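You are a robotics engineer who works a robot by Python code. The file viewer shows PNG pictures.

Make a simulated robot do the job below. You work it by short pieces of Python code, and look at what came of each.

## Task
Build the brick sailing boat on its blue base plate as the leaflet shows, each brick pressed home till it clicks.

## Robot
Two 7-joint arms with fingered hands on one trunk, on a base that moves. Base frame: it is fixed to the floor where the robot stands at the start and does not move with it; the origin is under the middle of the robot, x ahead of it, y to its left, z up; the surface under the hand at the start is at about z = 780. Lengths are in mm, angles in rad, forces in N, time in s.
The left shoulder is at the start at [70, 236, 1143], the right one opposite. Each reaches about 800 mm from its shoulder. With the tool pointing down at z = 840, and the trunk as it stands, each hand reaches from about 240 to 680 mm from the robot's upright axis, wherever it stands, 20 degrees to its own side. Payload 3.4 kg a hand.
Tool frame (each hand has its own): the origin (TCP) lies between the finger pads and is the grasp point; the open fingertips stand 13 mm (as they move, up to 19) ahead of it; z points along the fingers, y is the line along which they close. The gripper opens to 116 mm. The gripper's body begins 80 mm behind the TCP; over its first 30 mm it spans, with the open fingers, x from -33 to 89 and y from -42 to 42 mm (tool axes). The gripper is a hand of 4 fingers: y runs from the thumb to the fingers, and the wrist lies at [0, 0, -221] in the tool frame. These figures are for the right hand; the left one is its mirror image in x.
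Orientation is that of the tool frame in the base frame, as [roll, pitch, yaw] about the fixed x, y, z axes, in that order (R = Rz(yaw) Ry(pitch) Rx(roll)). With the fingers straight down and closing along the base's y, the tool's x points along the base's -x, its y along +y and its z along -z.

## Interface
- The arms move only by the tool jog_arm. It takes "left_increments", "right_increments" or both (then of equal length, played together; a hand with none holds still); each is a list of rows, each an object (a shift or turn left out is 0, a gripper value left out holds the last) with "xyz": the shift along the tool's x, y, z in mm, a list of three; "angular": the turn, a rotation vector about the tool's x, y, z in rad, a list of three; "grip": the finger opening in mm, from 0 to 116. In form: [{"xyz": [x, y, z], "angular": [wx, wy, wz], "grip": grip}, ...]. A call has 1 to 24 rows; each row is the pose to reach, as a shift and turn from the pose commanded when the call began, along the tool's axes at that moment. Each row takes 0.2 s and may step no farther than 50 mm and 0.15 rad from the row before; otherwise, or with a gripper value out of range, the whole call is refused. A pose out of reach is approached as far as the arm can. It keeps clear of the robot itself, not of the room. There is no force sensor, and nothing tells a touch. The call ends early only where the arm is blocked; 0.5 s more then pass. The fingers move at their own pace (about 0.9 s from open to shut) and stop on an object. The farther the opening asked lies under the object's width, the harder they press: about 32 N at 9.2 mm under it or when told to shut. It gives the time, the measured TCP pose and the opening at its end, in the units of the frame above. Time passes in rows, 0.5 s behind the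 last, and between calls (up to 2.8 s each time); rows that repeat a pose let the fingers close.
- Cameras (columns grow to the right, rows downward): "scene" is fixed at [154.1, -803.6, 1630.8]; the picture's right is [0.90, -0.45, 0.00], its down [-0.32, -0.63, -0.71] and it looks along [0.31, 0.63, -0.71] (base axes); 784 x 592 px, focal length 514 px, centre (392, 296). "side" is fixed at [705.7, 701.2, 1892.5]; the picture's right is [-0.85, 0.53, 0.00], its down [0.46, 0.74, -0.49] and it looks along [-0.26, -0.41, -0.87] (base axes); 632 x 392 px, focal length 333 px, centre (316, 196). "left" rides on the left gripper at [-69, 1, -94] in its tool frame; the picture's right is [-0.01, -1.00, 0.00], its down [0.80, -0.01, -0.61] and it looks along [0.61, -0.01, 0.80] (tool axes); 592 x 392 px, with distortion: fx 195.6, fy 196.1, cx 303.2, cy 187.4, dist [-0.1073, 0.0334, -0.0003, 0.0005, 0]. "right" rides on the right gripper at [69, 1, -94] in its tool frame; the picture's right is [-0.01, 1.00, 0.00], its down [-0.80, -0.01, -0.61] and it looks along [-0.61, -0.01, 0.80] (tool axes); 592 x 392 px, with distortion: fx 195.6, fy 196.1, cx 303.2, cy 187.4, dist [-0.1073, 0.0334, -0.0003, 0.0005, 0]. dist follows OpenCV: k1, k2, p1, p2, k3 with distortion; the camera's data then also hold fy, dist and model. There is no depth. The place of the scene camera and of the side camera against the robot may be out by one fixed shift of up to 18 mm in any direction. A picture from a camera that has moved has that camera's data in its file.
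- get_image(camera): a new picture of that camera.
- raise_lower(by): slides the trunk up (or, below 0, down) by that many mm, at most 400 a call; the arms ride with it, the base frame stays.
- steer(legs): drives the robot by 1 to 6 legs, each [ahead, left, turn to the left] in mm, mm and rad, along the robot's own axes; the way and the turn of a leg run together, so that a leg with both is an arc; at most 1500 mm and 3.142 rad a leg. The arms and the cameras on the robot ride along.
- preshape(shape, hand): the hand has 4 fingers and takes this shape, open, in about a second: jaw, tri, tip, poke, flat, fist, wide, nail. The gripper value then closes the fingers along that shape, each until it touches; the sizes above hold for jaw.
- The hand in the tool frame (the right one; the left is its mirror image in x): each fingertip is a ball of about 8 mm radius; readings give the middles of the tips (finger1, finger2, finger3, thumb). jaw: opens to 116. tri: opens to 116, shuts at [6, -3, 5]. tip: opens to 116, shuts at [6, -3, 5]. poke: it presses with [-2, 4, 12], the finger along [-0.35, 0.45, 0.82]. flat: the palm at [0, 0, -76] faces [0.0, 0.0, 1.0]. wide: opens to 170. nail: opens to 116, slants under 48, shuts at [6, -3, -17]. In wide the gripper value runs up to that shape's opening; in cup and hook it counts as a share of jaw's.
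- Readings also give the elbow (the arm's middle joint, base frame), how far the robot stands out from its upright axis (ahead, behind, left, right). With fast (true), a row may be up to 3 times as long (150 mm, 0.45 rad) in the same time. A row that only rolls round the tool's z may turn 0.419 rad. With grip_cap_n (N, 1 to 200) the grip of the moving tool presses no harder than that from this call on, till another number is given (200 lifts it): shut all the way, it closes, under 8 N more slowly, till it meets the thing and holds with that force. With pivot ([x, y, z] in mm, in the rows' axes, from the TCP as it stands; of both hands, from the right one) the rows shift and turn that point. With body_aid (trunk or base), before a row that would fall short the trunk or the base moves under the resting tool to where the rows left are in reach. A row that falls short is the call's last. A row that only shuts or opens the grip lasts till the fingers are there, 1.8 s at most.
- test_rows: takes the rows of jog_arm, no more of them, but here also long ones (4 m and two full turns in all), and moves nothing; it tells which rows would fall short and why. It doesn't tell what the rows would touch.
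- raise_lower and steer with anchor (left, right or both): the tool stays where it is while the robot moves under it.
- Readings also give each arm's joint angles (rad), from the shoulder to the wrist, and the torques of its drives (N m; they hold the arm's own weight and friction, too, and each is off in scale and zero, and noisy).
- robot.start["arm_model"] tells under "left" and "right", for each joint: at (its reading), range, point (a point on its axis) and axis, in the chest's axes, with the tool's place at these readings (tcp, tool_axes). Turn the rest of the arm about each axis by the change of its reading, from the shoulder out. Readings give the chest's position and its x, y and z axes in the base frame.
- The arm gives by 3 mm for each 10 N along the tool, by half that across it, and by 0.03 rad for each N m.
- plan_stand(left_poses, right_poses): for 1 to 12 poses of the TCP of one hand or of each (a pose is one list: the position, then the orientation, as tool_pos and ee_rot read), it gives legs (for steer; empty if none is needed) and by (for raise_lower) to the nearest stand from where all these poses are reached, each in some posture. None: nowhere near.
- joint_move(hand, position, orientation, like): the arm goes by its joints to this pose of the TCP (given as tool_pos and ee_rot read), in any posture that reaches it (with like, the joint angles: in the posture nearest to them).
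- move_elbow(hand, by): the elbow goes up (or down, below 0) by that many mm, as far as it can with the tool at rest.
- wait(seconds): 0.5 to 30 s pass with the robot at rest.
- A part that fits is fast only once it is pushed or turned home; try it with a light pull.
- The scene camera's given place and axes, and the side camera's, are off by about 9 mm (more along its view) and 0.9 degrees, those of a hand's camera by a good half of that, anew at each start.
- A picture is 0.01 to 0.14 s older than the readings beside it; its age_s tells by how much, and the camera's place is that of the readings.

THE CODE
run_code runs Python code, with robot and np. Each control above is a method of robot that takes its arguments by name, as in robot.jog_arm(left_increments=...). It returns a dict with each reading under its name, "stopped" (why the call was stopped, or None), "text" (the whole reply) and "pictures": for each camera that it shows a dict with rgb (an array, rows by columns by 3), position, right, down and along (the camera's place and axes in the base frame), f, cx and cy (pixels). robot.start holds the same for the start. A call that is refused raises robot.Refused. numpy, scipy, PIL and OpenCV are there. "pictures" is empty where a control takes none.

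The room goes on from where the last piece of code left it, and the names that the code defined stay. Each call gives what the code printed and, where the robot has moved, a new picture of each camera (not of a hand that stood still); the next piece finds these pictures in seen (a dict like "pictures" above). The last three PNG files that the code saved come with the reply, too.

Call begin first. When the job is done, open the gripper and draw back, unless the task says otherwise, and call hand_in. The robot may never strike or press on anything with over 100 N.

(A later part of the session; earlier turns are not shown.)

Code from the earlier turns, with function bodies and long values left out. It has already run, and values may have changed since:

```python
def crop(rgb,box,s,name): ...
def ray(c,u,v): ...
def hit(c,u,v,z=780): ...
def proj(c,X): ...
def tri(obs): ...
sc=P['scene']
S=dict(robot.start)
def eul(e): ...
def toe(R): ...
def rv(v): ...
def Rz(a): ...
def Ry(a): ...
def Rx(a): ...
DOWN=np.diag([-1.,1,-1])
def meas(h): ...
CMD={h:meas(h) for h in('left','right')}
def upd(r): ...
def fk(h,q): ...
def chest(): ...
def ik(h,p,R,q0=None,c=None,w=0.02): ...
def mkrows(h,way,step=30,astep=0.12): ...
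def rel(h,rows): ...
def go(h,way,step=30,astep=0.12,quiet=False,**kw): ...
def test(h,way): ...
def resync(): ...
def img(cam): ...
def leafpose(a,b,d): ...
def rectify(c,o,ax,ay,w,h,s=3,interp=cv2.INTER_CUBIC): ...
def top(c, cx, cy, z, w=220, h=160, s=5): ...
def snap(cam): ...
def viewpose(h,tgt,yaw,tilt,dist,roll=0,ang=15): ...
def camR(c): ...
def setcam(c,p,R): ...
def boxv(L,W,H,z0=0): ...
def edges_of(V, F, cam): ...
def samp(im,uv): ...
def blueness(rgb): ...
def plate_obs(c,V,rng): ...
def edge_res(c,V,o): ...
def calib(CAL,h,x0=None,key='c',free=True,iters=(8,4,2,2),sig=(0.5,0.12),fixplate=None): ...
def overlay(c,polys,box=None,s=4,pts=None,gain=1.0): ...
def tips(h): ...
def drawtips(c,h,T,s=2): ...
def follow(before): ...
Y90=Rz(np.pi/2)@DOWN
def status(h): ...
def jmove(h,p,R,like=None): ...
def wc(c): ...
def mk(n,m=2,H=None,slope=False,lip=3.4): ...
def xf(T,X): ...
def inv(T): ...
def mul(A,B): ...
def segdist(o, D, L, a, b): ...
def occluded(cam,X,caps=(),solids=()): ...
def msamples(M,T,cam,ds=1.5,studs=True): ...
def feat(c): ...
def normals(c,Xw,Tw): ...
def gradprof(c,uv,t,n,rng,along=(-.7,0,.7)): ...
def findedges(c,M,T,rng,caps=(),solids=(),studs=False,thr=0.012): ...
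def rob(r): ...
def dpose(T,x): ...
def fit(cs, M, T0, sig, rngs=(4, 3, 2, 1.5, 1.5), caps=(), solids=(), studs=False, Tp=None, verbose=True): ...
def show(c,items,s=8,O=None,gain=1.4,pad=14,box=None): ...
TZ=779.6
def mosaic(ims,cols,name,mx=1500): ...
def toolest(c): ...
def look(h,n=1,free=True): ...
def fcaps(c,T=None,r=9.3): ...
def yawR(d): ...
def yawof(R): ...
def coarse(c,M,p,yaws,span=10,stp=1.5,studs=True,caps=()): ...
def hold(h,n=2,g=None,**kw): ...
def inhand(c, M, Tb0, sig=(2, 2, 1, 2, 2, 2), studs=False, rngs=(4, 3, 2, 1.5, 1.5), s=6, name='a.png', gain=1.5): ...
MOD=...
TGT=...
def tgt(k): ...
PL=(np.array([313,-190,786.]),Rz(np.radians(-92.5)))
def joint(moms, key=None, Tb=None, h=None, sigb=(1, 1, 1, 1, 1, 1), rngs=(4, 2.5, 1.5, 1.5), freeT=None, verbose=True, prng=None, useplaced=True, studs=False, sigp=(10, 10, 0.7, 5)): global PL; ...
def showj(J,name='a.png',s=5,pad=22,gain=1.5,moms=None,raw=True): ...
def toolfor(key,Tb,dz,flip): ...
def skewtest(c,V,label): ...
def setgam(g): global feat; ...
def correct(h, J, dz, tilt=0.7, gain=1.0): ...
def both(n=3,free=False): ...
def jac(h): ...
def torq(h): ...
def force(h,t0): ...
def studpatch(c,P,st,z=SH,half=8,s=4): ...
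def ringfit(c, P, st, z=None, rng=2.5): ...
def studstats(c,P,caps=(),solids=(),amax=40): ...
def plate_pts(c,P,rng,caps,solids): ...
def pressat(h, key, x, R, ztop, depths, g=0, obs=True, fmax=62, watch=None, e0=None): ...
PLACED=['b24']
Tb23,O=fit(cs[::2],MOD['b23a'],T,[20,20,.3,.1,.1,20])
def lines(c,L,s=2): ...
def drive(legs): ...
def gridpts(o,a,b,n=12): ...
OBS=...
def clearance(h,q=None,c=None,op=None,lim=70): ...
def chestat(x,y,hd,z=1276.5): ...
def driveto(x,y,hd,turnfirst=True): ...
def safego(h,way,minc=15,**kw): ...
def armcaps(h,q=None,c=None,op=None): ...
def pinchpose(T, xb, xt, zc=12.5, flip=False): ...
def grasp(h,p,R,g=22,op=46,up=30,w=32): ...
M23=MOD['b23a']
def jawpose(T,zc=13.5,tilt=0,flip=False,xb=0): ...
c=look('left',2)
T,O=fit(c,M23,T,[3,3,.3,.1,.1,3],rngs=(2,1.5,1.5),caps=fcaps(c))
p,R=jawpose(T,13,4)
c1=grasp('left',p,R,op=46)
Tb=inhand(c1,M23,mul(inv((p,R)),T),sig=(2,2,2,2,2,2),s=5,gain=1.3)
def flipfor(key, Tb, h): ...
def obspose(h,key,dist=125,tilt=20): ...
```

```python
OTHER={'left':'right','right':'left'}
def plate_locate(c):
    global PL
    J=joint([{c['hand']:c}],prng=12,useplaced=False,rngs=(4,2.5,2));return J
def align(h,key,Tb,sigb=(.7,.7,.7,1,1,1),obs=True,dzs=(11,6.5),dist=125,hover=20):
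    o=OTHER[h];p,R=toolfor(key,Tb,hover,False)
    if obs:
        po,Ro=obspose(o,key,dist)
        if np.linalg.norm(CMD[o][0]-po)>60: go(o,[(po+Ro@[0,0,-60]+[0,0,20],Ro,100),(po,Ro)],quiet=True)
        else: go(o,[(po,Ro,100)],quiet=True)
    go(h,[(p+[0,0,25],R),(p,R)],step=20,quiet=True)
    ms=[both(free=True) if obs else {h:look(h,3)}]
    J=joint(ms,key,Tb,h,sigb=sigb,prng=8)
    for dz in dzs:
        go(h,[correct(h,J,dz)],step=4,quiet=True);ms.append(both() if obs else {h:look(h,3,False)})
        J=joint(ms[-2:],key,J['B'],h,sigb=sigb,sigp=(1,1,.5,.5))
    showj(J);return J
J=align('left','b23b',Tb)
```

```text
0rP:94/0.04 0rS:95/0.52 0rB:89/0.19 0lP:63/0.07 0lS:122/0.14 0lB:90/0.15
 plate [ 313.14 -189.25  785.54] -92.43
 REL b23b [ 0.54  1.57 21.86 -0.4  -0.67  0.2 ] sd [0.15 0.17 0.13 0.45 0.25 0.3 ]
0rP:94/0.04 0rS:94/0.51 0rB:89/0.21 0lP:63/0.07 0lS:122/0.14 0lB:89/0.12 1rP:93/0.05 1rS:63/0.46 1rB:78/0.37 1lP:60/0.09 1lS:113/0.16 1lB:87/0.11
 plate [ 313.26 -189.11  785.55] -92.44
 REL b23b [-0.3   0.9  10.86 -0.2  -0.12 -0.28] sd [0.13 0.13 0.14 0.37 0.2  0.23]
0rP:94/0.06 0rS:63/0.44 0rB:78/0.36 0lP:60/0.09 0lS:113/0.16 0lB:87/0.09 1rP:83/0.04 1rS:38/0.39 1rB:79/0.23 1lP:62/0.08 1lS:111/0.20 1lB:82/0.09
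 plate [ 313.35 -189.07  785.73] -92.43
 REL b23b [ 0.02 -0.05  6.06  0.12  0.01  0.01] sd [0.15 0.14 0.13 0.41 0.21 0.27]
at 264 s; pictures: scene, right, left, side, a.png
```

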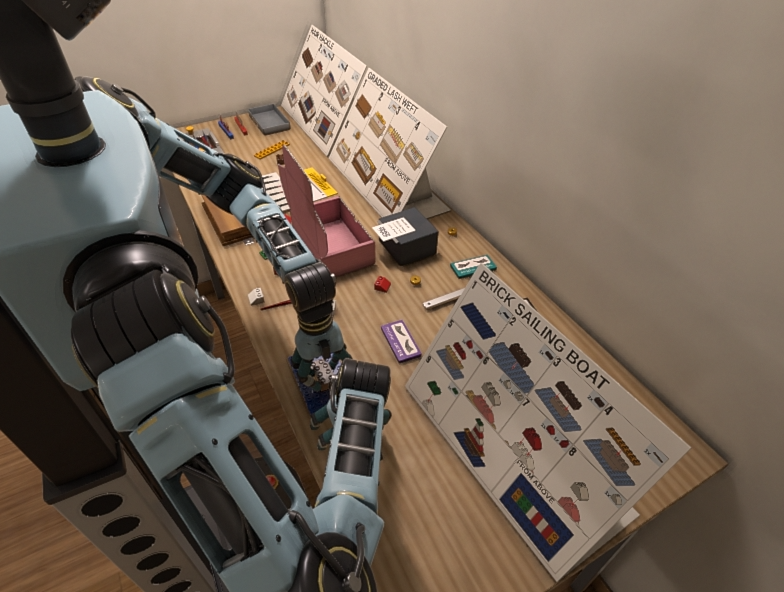

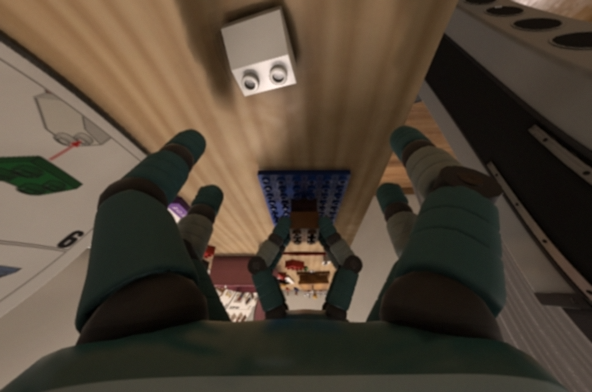

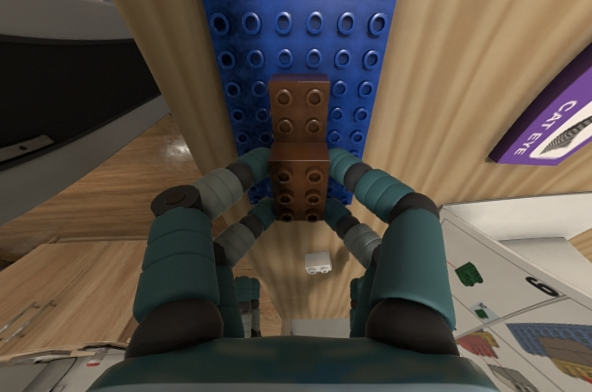

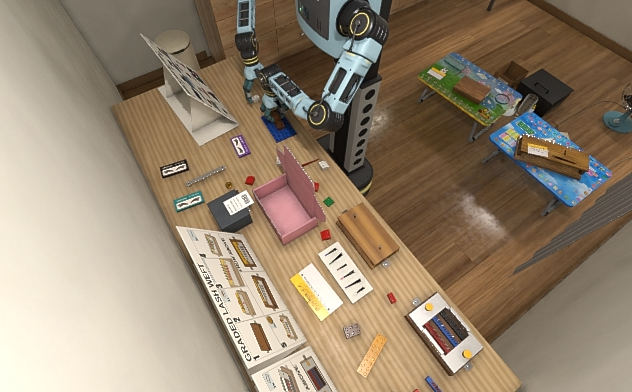

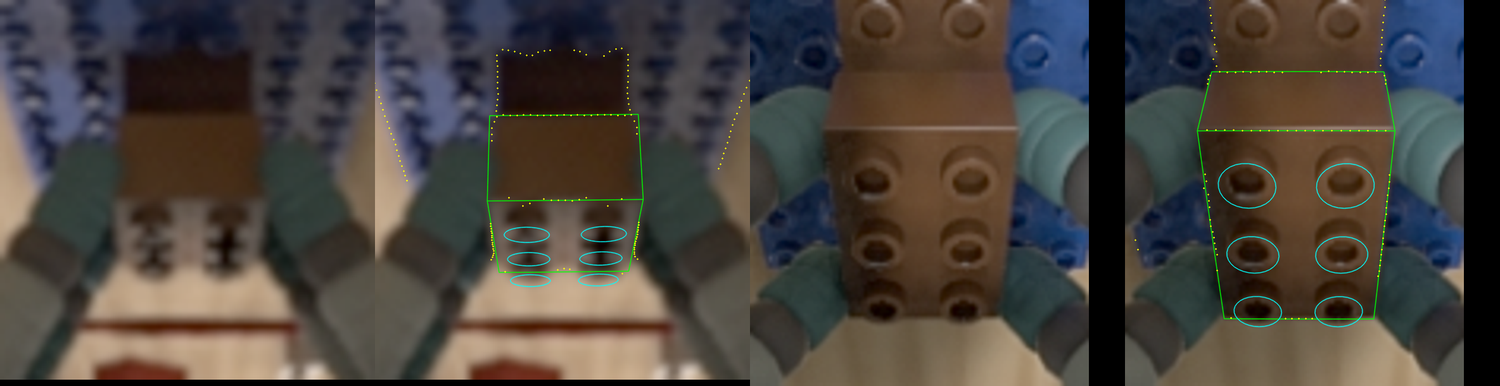

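```python
def seat(h,key,J,dzs=(3,0,-3,-6,-9),obs=True,sigb=(.5,.5,1.5,1,1.5,.7),gain=.8):
    p,R=correct(h,J,0,gain=gain,tilt=.5);t0=torq(h)
    for dz in dzs:
        r=go(h,[(p+[0,0,dz],R)],step=1.5,quiet=True);m=both(2) if obs else {h:look(h,2,False)}
        J=joint([m],key,J['B'],h,sigb=sigb,sigp=(1,1,.3,.5),verbose=False);F=force(h,t0)
        print('dz %4.1f dev'%dz,m[h]['T'][0]-CMD[h][0],'F',F,'REL',J['e'],'B',J['B'][0])
        if r['stopped'] or (F[2]>12 and J['e'][2]>3.9): print('not going on');break
    go(h,[(p+[0,0,max(J['e'][2],0)-.5],R)],step=3,quiet=True)
    showj(J);return J
def release(h,op=46,up=28):
    go(h,[(None,None,30),(None,None,36),(None,None,op)],quiet=True)
    go(h,[(CMD[h][0]+[0,0,up],None)],step=10,quiet=True)
def check(key,h,z0=0.5,obs=True,disp=True):
    m=both(free=True) if obs else {h:look(h,3)};T=tgt(key)
    J=joint([m],key,None,h,freeT=(T[0]+[0,0,z0],T[1]),sigb=(1,1,2,1.5,1.5,1),sigp=(3,3,.5,2))
    if disp: showj(J)
    return J
J=seat('left','b23b',J)
```

```text
dz  3.0 dev [1.18 0.14 0.91] F [ 0.4  -2.52  1.17] REL [ 0.16  0.02  3.62 -0.02  0.03 -0.01] B [-1.97 -0.14 15.62]
dz  0.0 dev [1.28 0.16 3.96] F [-1.75  1.58  8.63] REL [ 0.26  0.11  2.77 -0.37 -0.14  0.25] B [-2.06 -0.12 15.57]
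dz -3.0 dev [ 1.02 -0.53  4.2 ] F [ 0.39  0.9  10.24] REL [ 0.26  0.04  0.3  -0.57 -0.13  0.18] B [-2.12 -0.15 15.39]
dz -6.0 dev [ 1.13 -0.49  5.79] F [ 3.35 -0.76 14.19] REL [ 0.22 -0.02 -0.41 -0.49 -0.09  0.07] B [-2.21 -0.22 15.25]
dz -9.0 dev [ 1.71 -0.11  8.9 ] F [ 0.56  0.23 20.9 ] REL [ 0.31 -0.05 -0.41 -0.56 -0.25 -0.17] B [-2.04 -0.11 14.71]
at 269 s; pictures: scene, left, side, a.png
```

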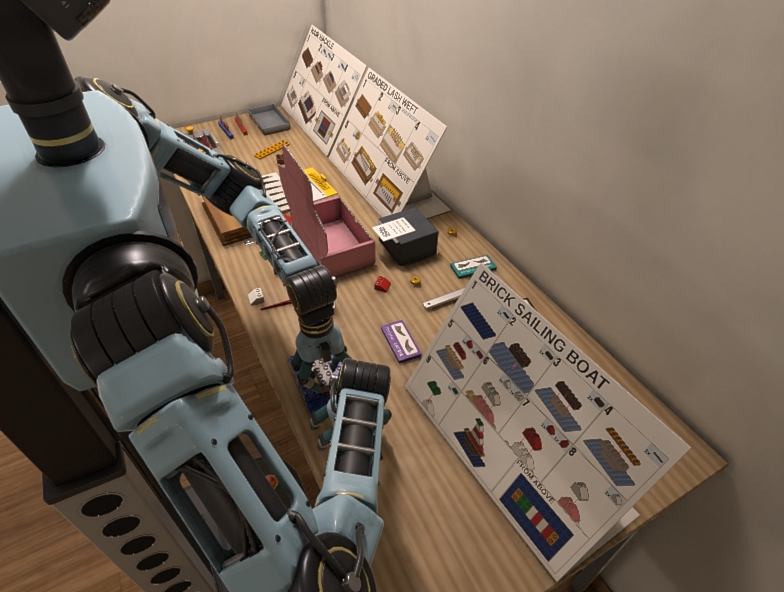

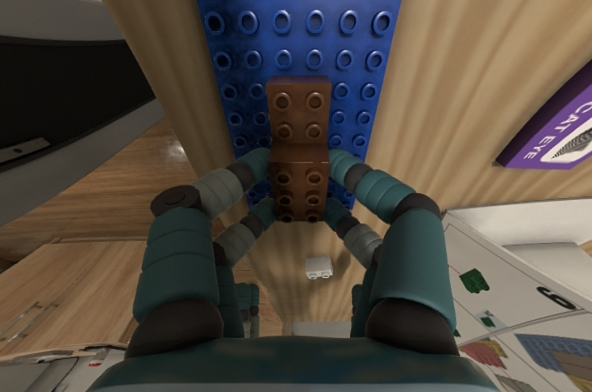

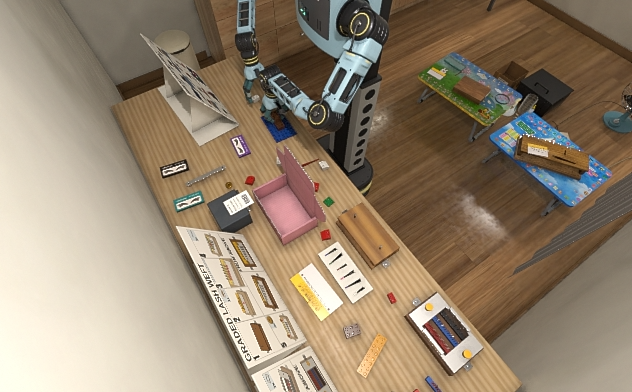

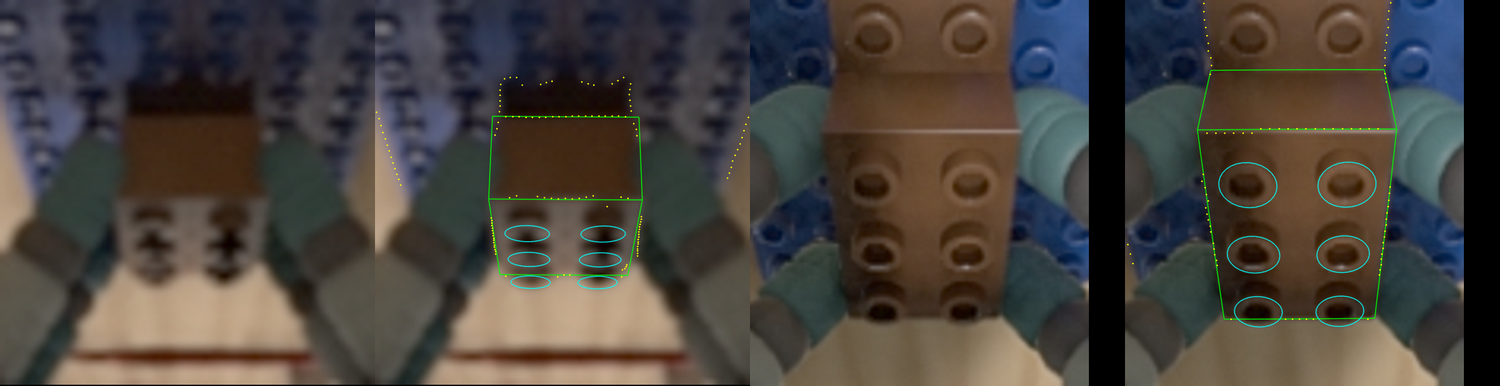

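```python
release('left');J=check('b23b','left');PLACED.append('b23b')
def park():
    bx,by,_=S['robot x, y, heading']
    pr=CMD['right'][0];pl=CMD['left'][0]
    go('right',[(np.r_[pr[0],pr[1]-30,max(pr[2]+40,min(pr[2]+120,970))],None),([bx+285,by-290,990],Y90,46)],quiet=True)
    go('left',[(np.r_[pl[0],pl[1],max(pl[2]+10,960)],None),([bx+285,by+170,990],Y90)],quiet=True)
    print('parked',clearance('left'),clearance('right'),S['left_elbow'],S['right_elbow'],S['stands out'])
park()
for y in (-100,0,100,200,300,400): print(y,clearance('left',c=chestat(20,y,0)),clearance('right',c=chestat(20,y,0)))
```

```text
0rP:100/0.06 0rS:29/0.37 0rB:122/0.17 0lP:73/0.09 0lS:109/0.16 0lB:111/0.18
 plate [ 312.91 -188.82  785.87] -92.32
 REL b23b [ 0.19  0.01 -0.45 -0.08  0.01  0.31] sd [0.2  0.16 0.15 0.5  0.34 0.21]
parked {} {} [217.2, 268.3, 1184.2] [109.5, -700.8, 1291.4] [354.0, 263.0, 526.0, 578.0]
-100 {('lid', 'fing'): 55} {}
0 {('lid', 'fing'): 55} {}
100 {('lid', 'fing'): 55} {}
200 {} {}
300 {} {}
400 {} {('lid', 'fing'): 56}
at 277 s; pictures: scene, right, left, side, a.png
```

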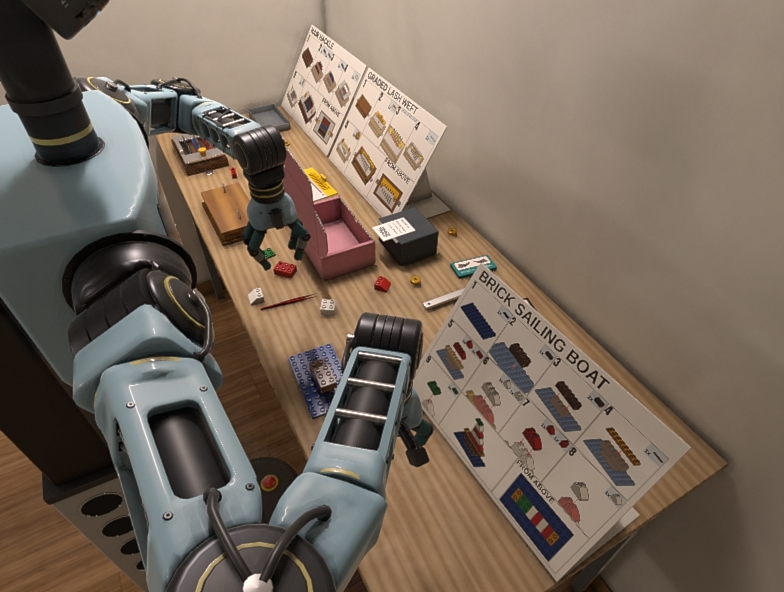

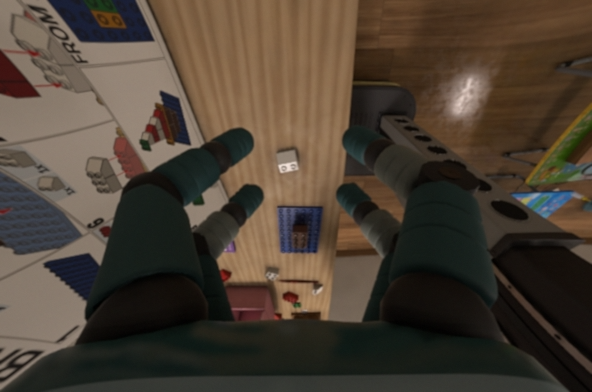

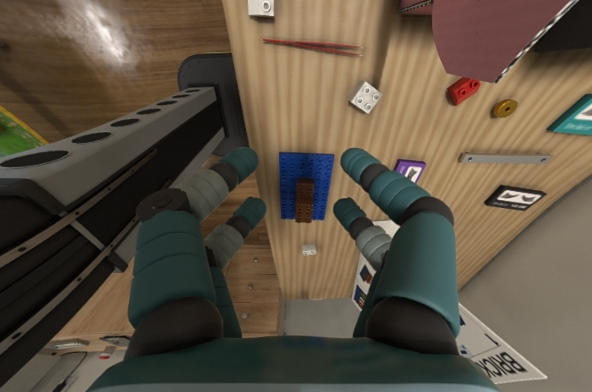

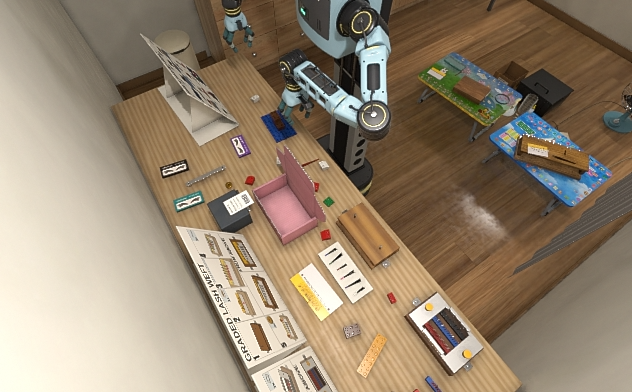

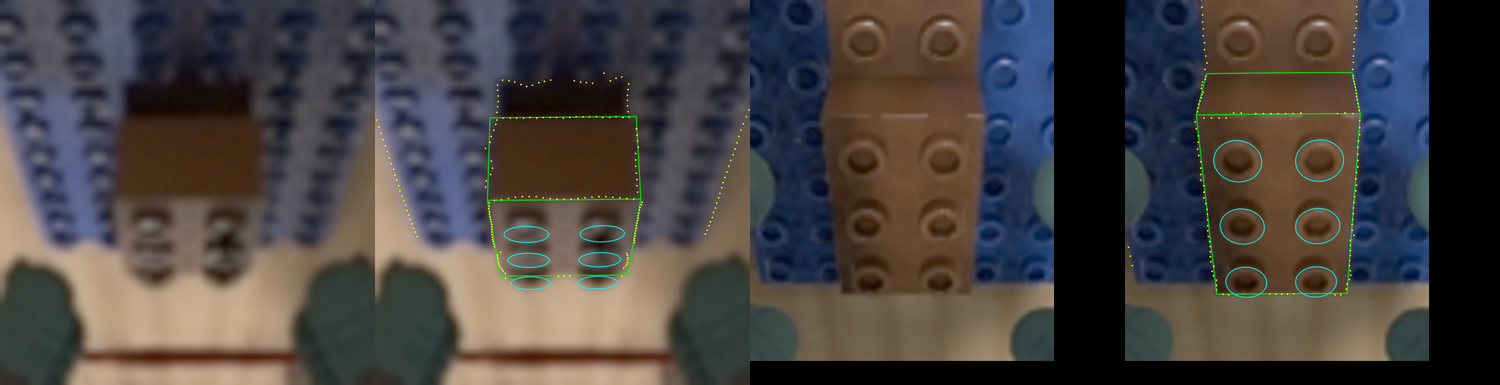

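```python
print('left wall',hit(sc,115,333,0),hit(sc,190,303,0))
OBS['lwall']=gridpts([-300,1020,780],[1200,0,0],[0,0,700],30)
driveto(20,290,0)
safego('left',[([340,520,990],yawR(135)),([400,660,930],yawR(180),60)])
c=look('left',2)
mosaic([top(c,450,650,TZ+5,420,340,2.5)],1,'a.png')
```

```text
left wall [-255.89  971.91    0.  ] [  59.34 1010.2     0.  ]
base [17.3, 292.9, -0.002] chest [18.0, 291.5, 1280.5] [354.0, 263.0, 525.0, 578.0]
left t 285.5 pos [399.6 659.4 930.2] err [-0.4 -0.6  0.2] rerr [ 0.15 -0.06 -0.23] open 59.6 q [ 0.66  1.43 -1.02  2.    1.31 -1.3  -0.99] chest z 1281.0
  clear {} elbow [136.1, 797.2, 1240.5]
at 285 s; pictures: scene, right, left, side, a.png
```

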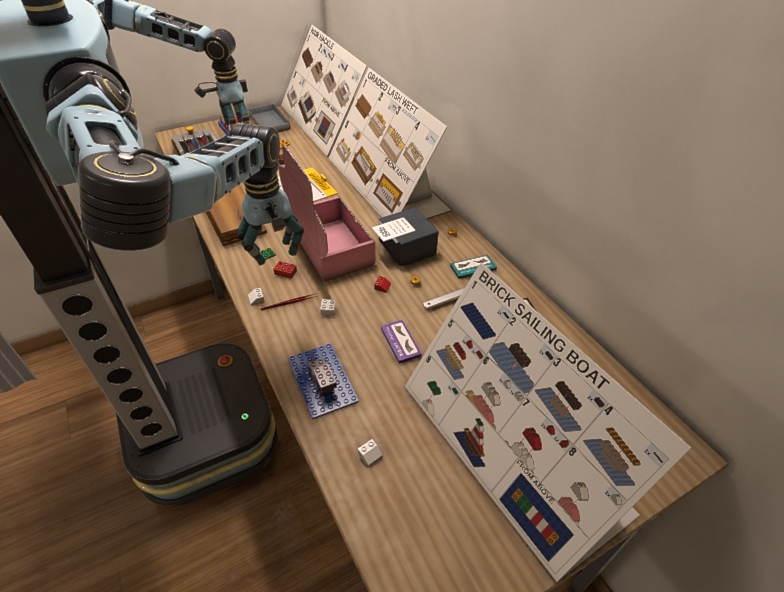

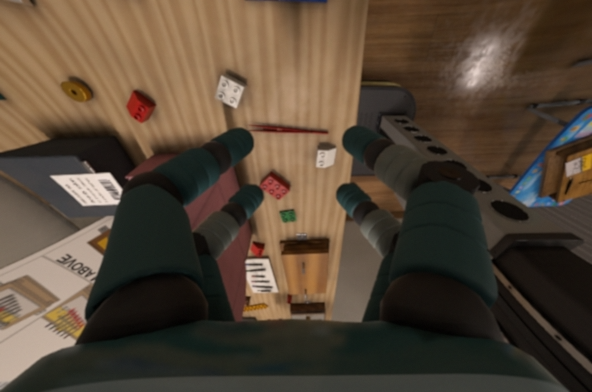

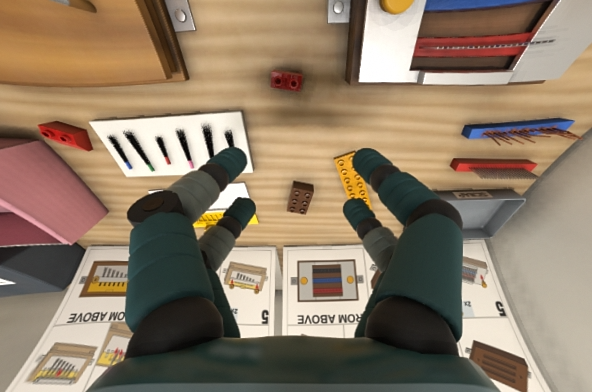

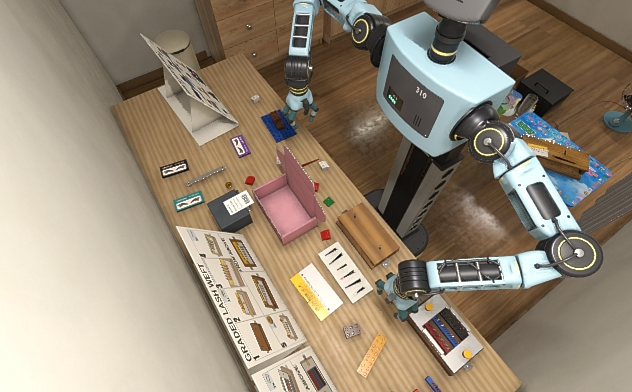

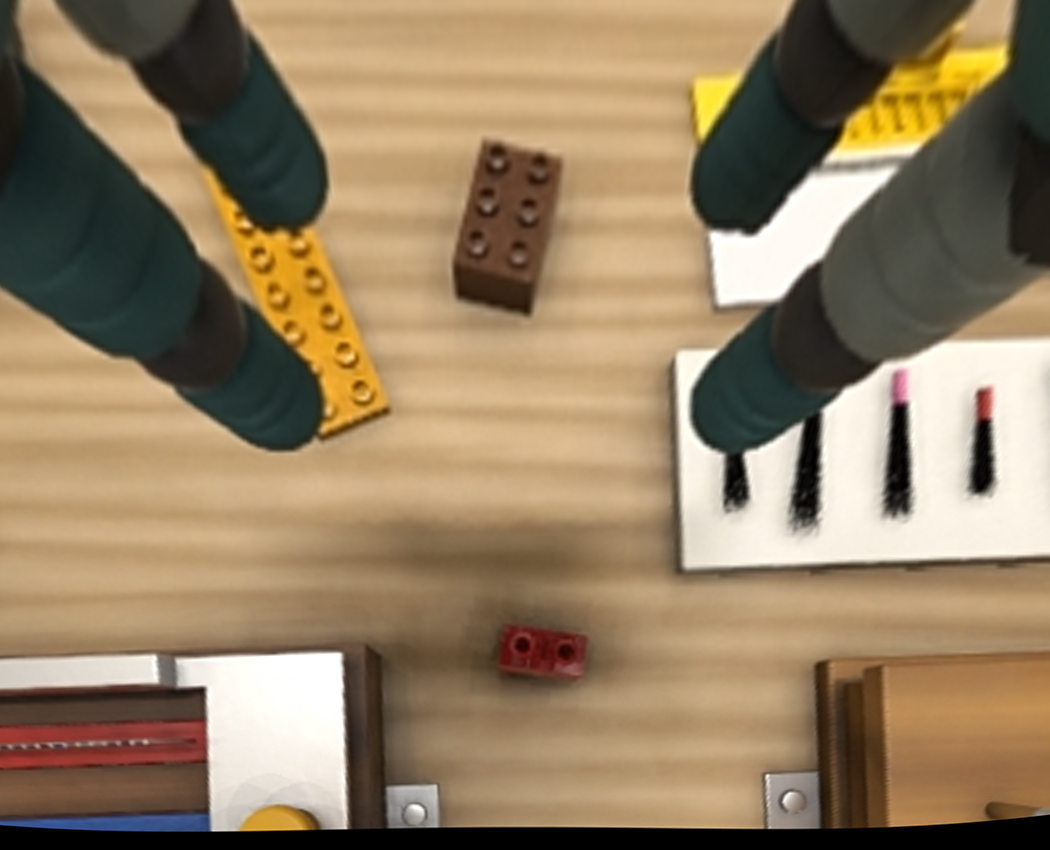

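```python
def locate(c,M,p,yaws,span=8,stp=1.5,sz=.4):
    T=coarse(c,M,[p[0],p[1],TZ],yaws,span,stp,caps=fcaps(c));T,O=fit(c,M,T,[5,5,sz,.1,.1,5],rngs=(2.5,2,1.5,1.5),caps=fcaps(c))
    r=((proj(c,xf(T,O[0][0]))-O[0][1])*O[0][2]).sum(1);return T,O[0],(abs(r)<.5).mean()
TZ=779.4
T,O,qq=locate(c,M23,[524,658],range(-20,0,2))
TOR,_,_=locate(c,MOD['or'],[510,745],range(18,32,2),12);TR12,_,_=locate(c,MOD['r12'],[358,643],range(-16,0,2),6,1)
p,R=jawpose(T,13.5)
if safego('left',[(p+[0,0,45],R,48)]):
    c=look('left',2);T,O,qq=locate(c,M23,T[0],yawof(T[1])+np.arange(-2,3,1),3,1);print(qq);a=show(c,[(M23,T)],5,O,1.3)[1]
    if qq>.75:
        p,R=jawpose(T,13.5);c1=grasp('left',p,R,op=46)
        Tb=inhand(c1,M23,mul(inv((p,R)),T),sig=(2,2,2,.7,.7,2),s=4,gain=1.3)
```

```text
fit p [523.53 657.08 779.24] rpy [  0.03  -0.02 -13.1 ] n 180 inl 149 med 0.21 sd [0.35 0.1  0.37 0.1  0.1  0.31]
 fit p [509.93 743.84 779.41] rpy [ 0.   -0.   23.12] n 115 inl 112 med 0.06 sd [0.25 0.14 0.39 0.1  0.1  0.17]
 fit p [358.   643.64 779.28] rpy [-0.   -0.01 -8.92] n 104 inl 94 med 0.16 sd [0.1  0.14 0.38 0.1  0.1  0.54]
left t 287.3 pos [524.4 657.9 842.7] err [0.88 0.83 0.46] rerr [-0.19  0.    0.04] open 47.8 q [ 0.82  0.88 -1.1   1.24  1.18 -1.29 -1.49] chest z 1281.5
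  clear {} elbow [237.9, 721.1, 1156.4]
 fit p [522.16 657.75 779.14] rpy [ -0.     0.01 -13.87] n 123 inl 94 med 0.14 sd [0.16 0.09 0.28 0.1  0.1  0.23]
0.7642276422764228
left t 292.0 pos [523.6 657.6 798.1] err [ 1.44 -0.15  0.96] rerr [ 0.04  0.04 -0.05] open 27.6 q [ 0.78  0.79 -1.12  1.09  1.16 -1.2  -1.56] chest z 1280.7
[[-18.3, 20.9, 3.4], [18.4, 19.7, 6.0], [19.2, -20.7, 3.2], [-19.1, -19.1, 4.6]]
 fit p [ -0.07   0.09 -17.75] rpy [   0.11    0.09 -179.42] n 79 inl 74 med 0.06 sd [0.2  0.19 0.26 0.57 0.25 0.44]
at 294 s; pictures: scene, left, side, a.png
```

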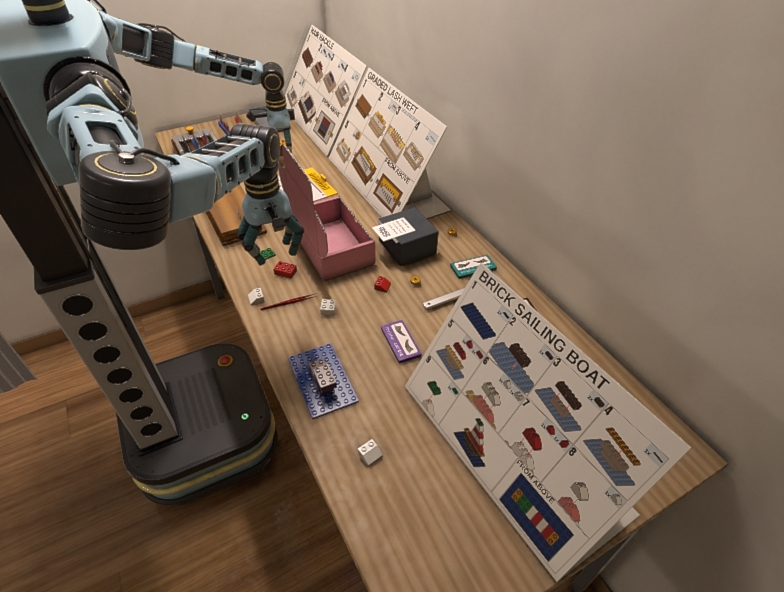

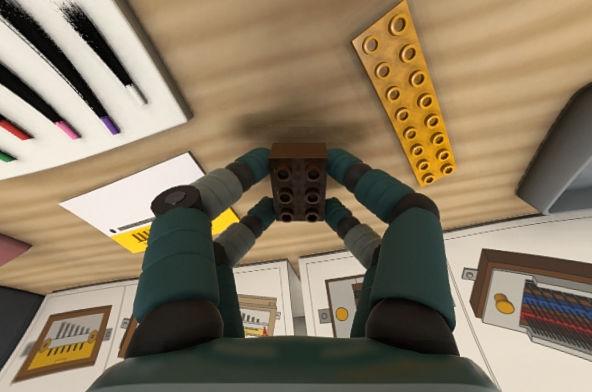

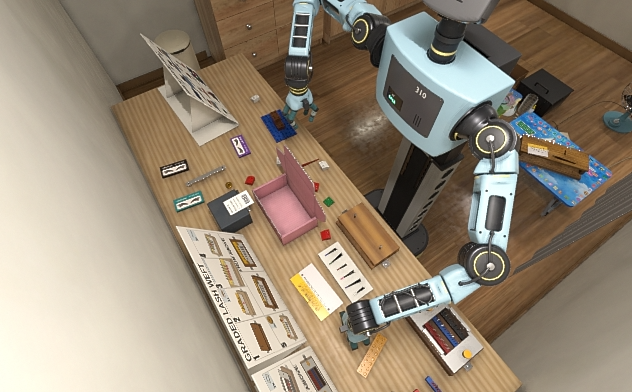

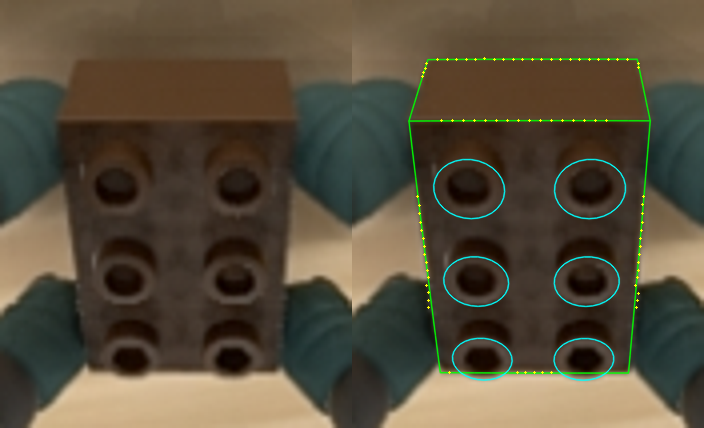

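```python
def correct(h,J,dz,tilt=0.7,gain=1.0,xo=0):
    e=J['e'];P=J['P'];i=J['last'];cw=J['W'][i][0];T=J['TT'][i,h]
    dR=P[1]@eul(np.radians([e[3]*tilt,e[4]*tilt,e[5]*gain])).T@P[1].T
    dp=dR@(T[0]-cw)+cw-T[0]+P[1]@np.array([(xo-e[0])*gain,-e[1]*gain,dz-e[2]])
    return CMD[h][0]+dp,dR@CMD[h][1]
def align(h,key,Tb,sigb=(.7,.7,.7,1,1,1),obs=True,dzs=(11,6.5),xos=(0,0),dist=125,hover=20):
    o=OTHER[h];p,R=toolfor(key,Tb,hover+25,False)
    go(h,[(np.r_[p[:2],max(p[2],CMD[h][0][2]-30)],R),(p,R)],step=25,quiet=True)
    if obs:
        po,Ro=obspose(o,key,dist)
        if np.linalg.norm(CMD[o][0]-po)>60: go(o,[(po+Ro@[0,0,-60]+[0,0,20],Ro,100),(po,Ro)],quiet=True)
        else: go(o,[(po,Ro,100)],quiet=True)
    J=joint([both(free=True) if obs else {h:look(h,3)}],key,Tb,h,sigb=sigb,prng=10)
    go(h,[correct(h,J,hover,xo=xos[0])],step=8,quiet=True)
    ms=[both() if obs else {h:look(h,3,False)}]
    J=joint(ms,key,Tb,h,sigb=sigb,sigp=(2,2,.5,1))
    for dz,xo in zip(dzs,xos):
        go(h,[correct(h,J,dz,xo=xo)],step=4,quiet=True);ms.append(both() if obs else {h:look(h,3,False)})
        J=joint(ms[-2:],key,J['B'],h,sigb=sigb,sigp=(1,1,.5,.5))
    showj(J);return J
def home():
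    bx,by,_=S['robot x, y, heading'];pl=CMD['left'][0]
    ok=safego('left',[(np.r_[pl[:2],930],CMD['left'][1]),([bx+300,by+270,990],yawR(125)),([bx+285,by+170,990],Y90)])
    if ok: driveto(20,-190,0)
    return ok
if home(): J=align('left','b23a',Tb,xos=(-1.5,-.3),hover=27)
```

```text
left t 298.9 pos [312.2 511.5 989.6] err [ 9.9 48.6 -0.4] rerr [ 0.04  0.1  17.58] open 28.0 q [ 0.77  1.28 -1.06  2.51  1.23 -1.58 -1.66] chest z 1280.3
  clear {} elbow [171.1, 781.0, 1213.5]
base [17.0, -198.8, -0.007] chest [20.6, -202.2, 1281.3] [360.0, 263.0, 556.0, 578.0]
0rP:90/0.05 0rS:136/0.43 0rB:72/0.66 0lP:85/0.08 0lS:69/0.30 0lB:82/0.12
 plate [ 314.69 -189.94  785.97] -92.34
 REL b23a [-2.4  -3.4  53.46 -0.11  1.12 -0.3 ] sd [0.23 0.23 0.17 0.51 0.29 0.33]
0rP:86/0.05 0rS:147/0.25 0rB:85/0.28 0lP:74/0.08 0lS:58/0.45 0lB:84/0.14
 plate [ 313.66 -189.39  786.09] -92.18
 REL b23a [-1.81  0.61 27.42  0.25  0.04 -0.13] sd [0.17 0.17 0.15 0.46 0.29 0.31]
0rP:86/0.05 0rS:147/0.26 0rB:77/0.56 0lP:74/0.08 0lS:60/0.44 0lB:83/0.08 1rP:86/0.05 1rS:116/0.30 1rB:54/0.19 1lP:62/0.08 1lS:52/0.19 1lB:82/0.08
 plate [ 313.61 -189.49  786.25] -92.18
 REL b23a [-0.26  1.37 10.58 -0.09  0.42 -0.17] sd [0.12 0.14 0.13 0.42 0.2  0.26]
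0rP:85/0.05 0rS:118/0.31 0rB:54/0.16 0lP:62/0.07 0lS:52/0.16 0lB:80/0.07 1rP:82/0.06 1rS:119/0.25 1rB:53/0.26 1lP:60/0.08 1lS:56/0.27 1lB:81/0.09
 plate [ 313.47 -189.74  786.15] -92.19
 REL b23a [ 0.3   1.1   6.39 -0.04  0.37  0.44] sd [0.12 0.15 0.13 0.44 0.21 0.27]
at 313 s; pictures: scene, right, left, side, a.png
```

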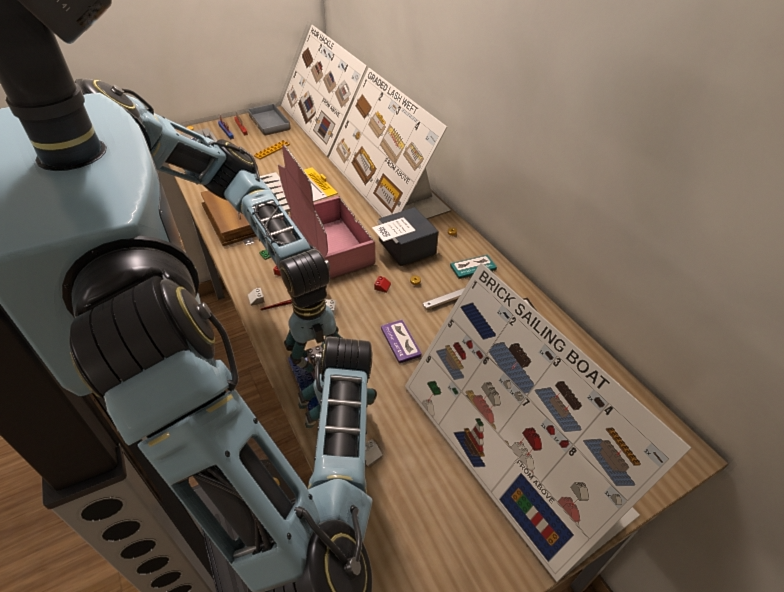

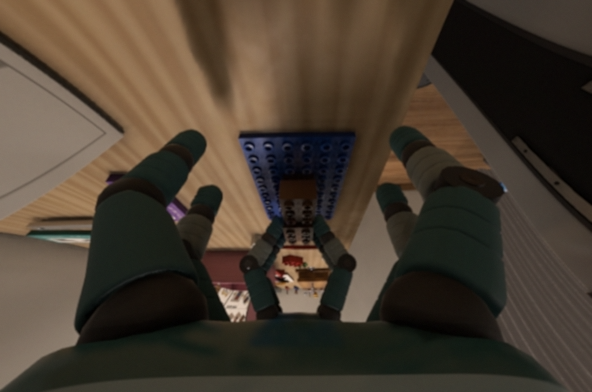

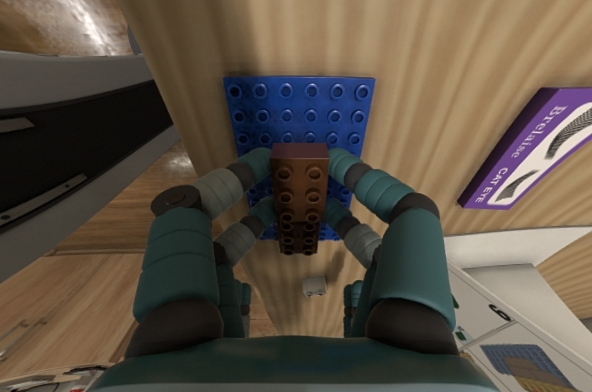

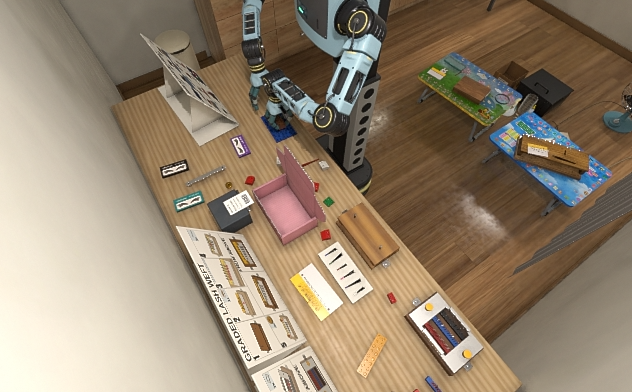

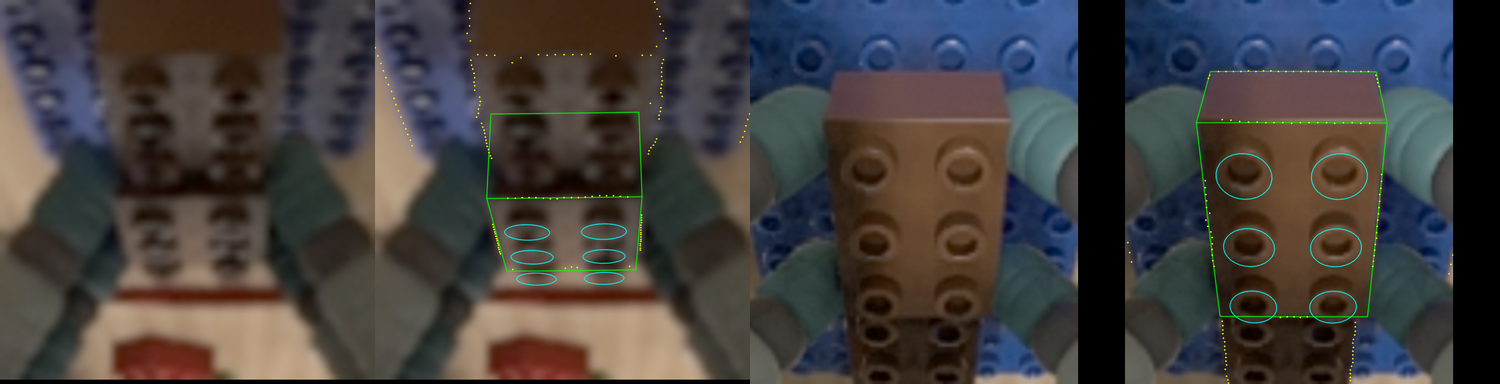

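```python
_go=go
def go(h,way,*a,**kw):
    r=_go(h,way,*a,**kw)
    if np.linalg.norm(meas(h)[0]-CMD[h][0])>22: print('FELL SHORT',h,meas(h)[0]-CMD[h][0],r['text'][-250:]);CMD[h]=meas(h);r['stopped']='short'
    return r
def refine(h,key,J,dz=6.5,xo=0,n=3,tol=.45,sigb=(.5,.5,.5,1,1,.7),obs=True):
    for i in range(n):
        if abs(J['e'][0]-xo)<tol and abs(J['e'][1])<tol and abs(J['e'][5])<.6: break
        go(h,[correct(h,J,dz,xo=xo,tilt=.5)],step=4,quiet=True)
        J=joint([both() if obs else {h:look(h,3,False)}],key,J['B'],h,sigb=sigb,sigp=(1,1,.5,.5))
    return J
J=refine('left','b23a',J,xo=-.3)
if abs(J['e'][1])<.6 and abs(J['e'][0]+.2)<.6: J=seat('left','b23a',J,gain=.4)
```

```text
0rP:86/0.05 0rS:119/0.27 0rB:53/0.26 0lP:61/0.08 0lS:57/0.21 0lB:82/0.07
 plate [ 313.3  -189.82  786.23] -92.18
 REL b23a [ 0.06 -0.53  5.59 -0.1   0.03  0.04] sd [0.15 0.17 0.15 0.54 0.26 0.34]
0rP:86/0.04 0rS:127/0.25 0rB:48/0.14 0lP:59/0.07 0lS:57/0.25 0lB:83/0.09
 plate [ 313.73 -189.2   786.37] -92.21
 REL b23a [-0.83 -0.72  6.6  -0.04 -0.13  0.  ] sd [0.15 0.18 0.16 0.55 0.26 0.34]
0rP:85/0.05 0rS:115/0.25 0rB:48/0.19 0lP:60/0.08 0lS:57/0.22 0lB:81/0.07
 plate [ 314.05 -189.46  786.12] -92.28
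 REL b23a [-1.14 -0.24  6.88 -0.13 -0.08  0.05] sd [0.15 0.18 0.16 0.54 0.27 0.34]
at 314 s; pictures: scene, side
```

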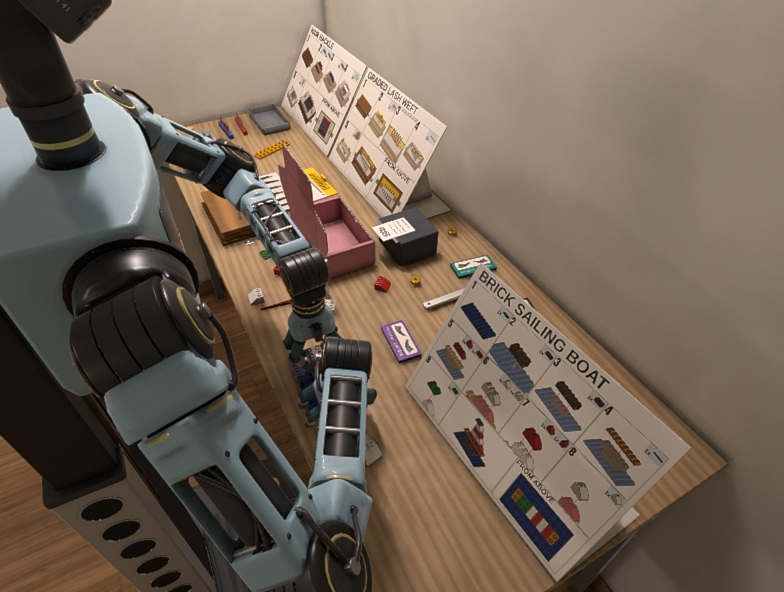

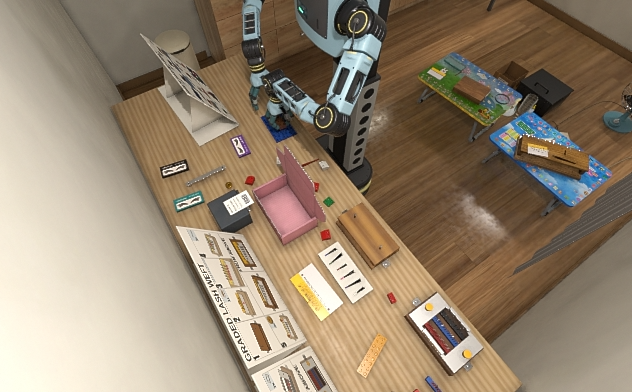

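```python
J=refine('left','b23a',J,dz=5.8,xo=-.2,tol=.55)
if abs(J['e'][1])<.7 and abs(J['e'][0]+.2)<.7: J=seat('left','b23a',J,gain=.6)
```

```text
0rP:86/0.05 0rS:117/0.24 0rB:48/0.15 0lP:59/0.07 0lS:57/0.20 0lB:81/0.07
 plate [ 313.96 -189.55  786.07] -92.29
 REL b23a [0.27 0.88 6.4  0.27 0.1  0.06] sd [0.15 0.18 0.15 0.54 0.26 0.34]
0rP:87/0.06 0rS:124/0.28 0rB:48/0.13 0lP:55/0.09 0lS:57/0.23 0lB:80/0.09
 plate [ 313.61 -189.41  786.13] -92.21
 REL b23a [-0.22  0.39  5.96  0.12  0.04  0.02] sd [0.15 0.18 0.15 0.54 0.26 0.34]
dz  3.0 dev [0.12 0.29 1.17] F [-1.13  1.51  4.88] REL [-0.13 -0.09  3.94  0.24 -0.05  0.05] B [-0.7  -0.3  16.38]
dz  0.0 dev [0.1  0.93 3.31] F [-0.96  1.99  9.72] REL [-0.18 -0.03  3.28  0.19 -0.18  0.12] B [-0.76 -0.32 16.14]
dz -3.0 dev [-0.16 -0.25  2.82] F [-1.19  1.82 11.79] REL [-0.41 -0.09  1.39  0.29 -0.53  0.03] B [-0.98 -0.27 15.52]
dz -6.0 dev [-0.36 -0.29  5.47] F [-2.04  4.1  18.66] REL [-0.21 -0.22  1.78  0.41 -1.93 -0.12] B [-0.86 -0.34 14.39]
dz -9.0 dev [-0.23 -0.12  9.61] F [-0.55  5.16 23.2 ] REL [-0.35 -0.22  2.09  0.29 -1.31 -0.04] B [-1.05 -0.32 14.01]
at 321 s; pictures: scene, left, side, a.png
```

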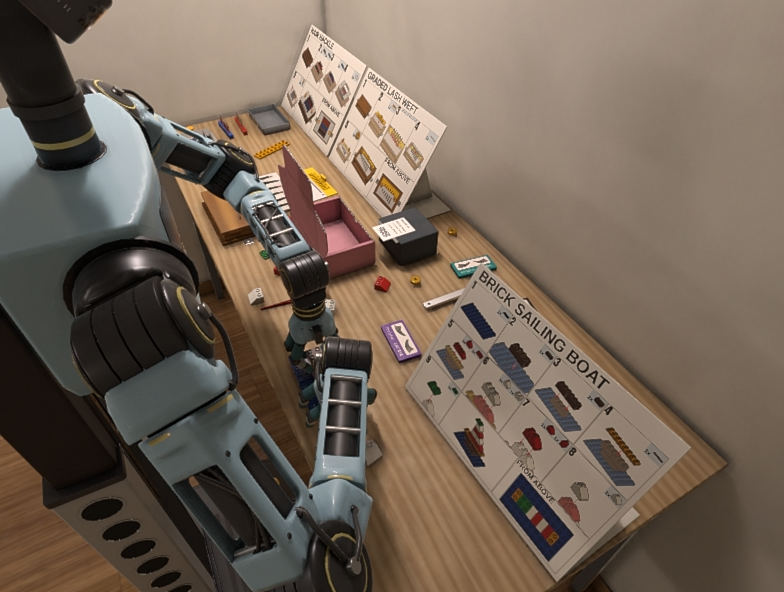

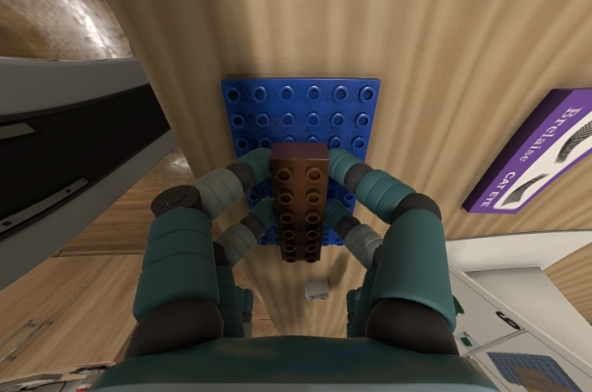

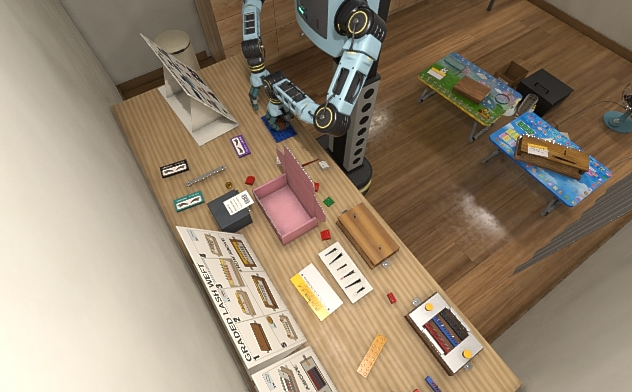

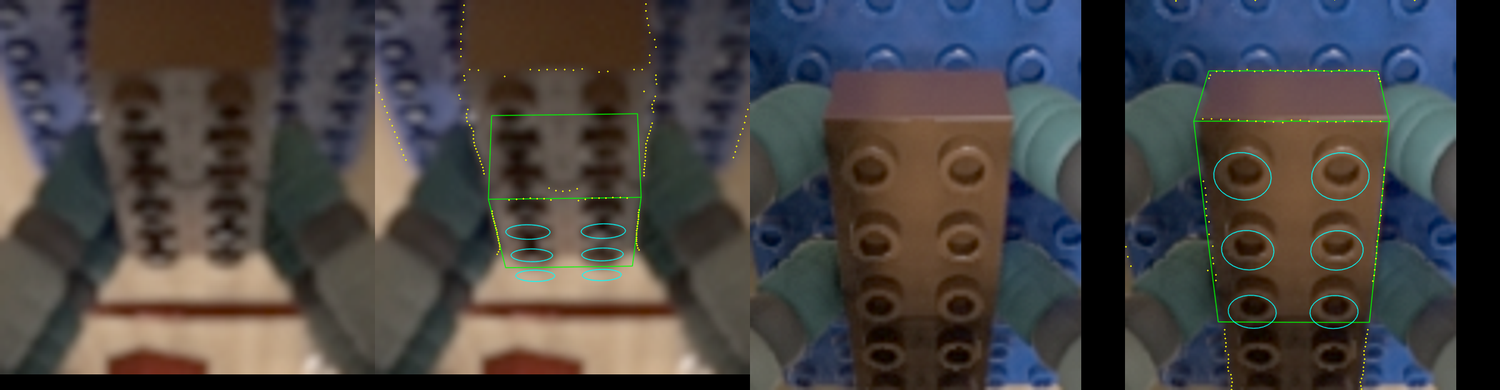

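```python
release('left');PLACED.append('b23a')
go('right',[(CMD['right'][0]+[0,-70,60],None),([305,-470,980],Y90,46)],quiet=True)
def sideview(h,z,x=0,tilt=32,back=60,yaw=None,up=22,name='a.png',s=5):
    # look at the boat from the robot's side
    R=PL[1]@Rz(np.pi/2)@(np.diag([1.,-1,-1])@Ry(np.radians(tilt)) if h=='left' else DOWN@Ry(np.radians(-tilt)))
    p=xf(PL,[x,-back,z+up]);return p,R
p,R=sideview('left',38,tilt=25,back=45,up=10)
print(p,R,ik('left',p,R)[:2])
r=test('left',[(CMD['left'][0]+[-20,0,30],yawR(135),100),(p+[0,0,30],R),(p,R)])
if 'every row' in r['text']:
    go('left',[(CMD['left'][0]+[-20,0,30],yawR(135),100),(p+[0,0,30],R),(p,R)],step=20)
    c=look('left',4);J=joint([{'left':c}],prng=6)
    cc=J['cams'][0,'left'];a,b=show(cc,[(MOD[k],mul(J['P'],tgt(k))) for k in PLACED],5,None,1.5,10);mosaic([a,b],2,'a.png')
```

```text
[ 268.23 -186.93  834.12] [[ 0.91 -0.04  0.42]
 [-0.04 -1.   -0.02]
 [ 0.42  0.   -0.91]] (array([-0.31,  0.26, -1.03,  2.1 , -0.5 , -1.48, -0.59]), np.float64(0.0002664369832688628))
every row is in reach
left fingertips at the last pose, as now bent (base frame): [[252.0, -217.0, 823.0], [286.0, -218.0, 838.0], [288.0, -156.0, 839.0], [255.0, -154.0, 822.0]]
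left t 329.5 pos [ 268.1 -186.3  836.5] err [-0.13  0.63  2.38] rerr [0.08 0.02 0.17] open 100.4 q [ 0.35  0.43 -1.58  2.1  -0.1  -1.66 -0.03] chest z 1280.0
0lP:67/0.08 0lS:285/0.33
 plate [ 314.33 -188.69  785.75] -92.39
at 329 s; pictures: scene, right, left, side, a.png
```

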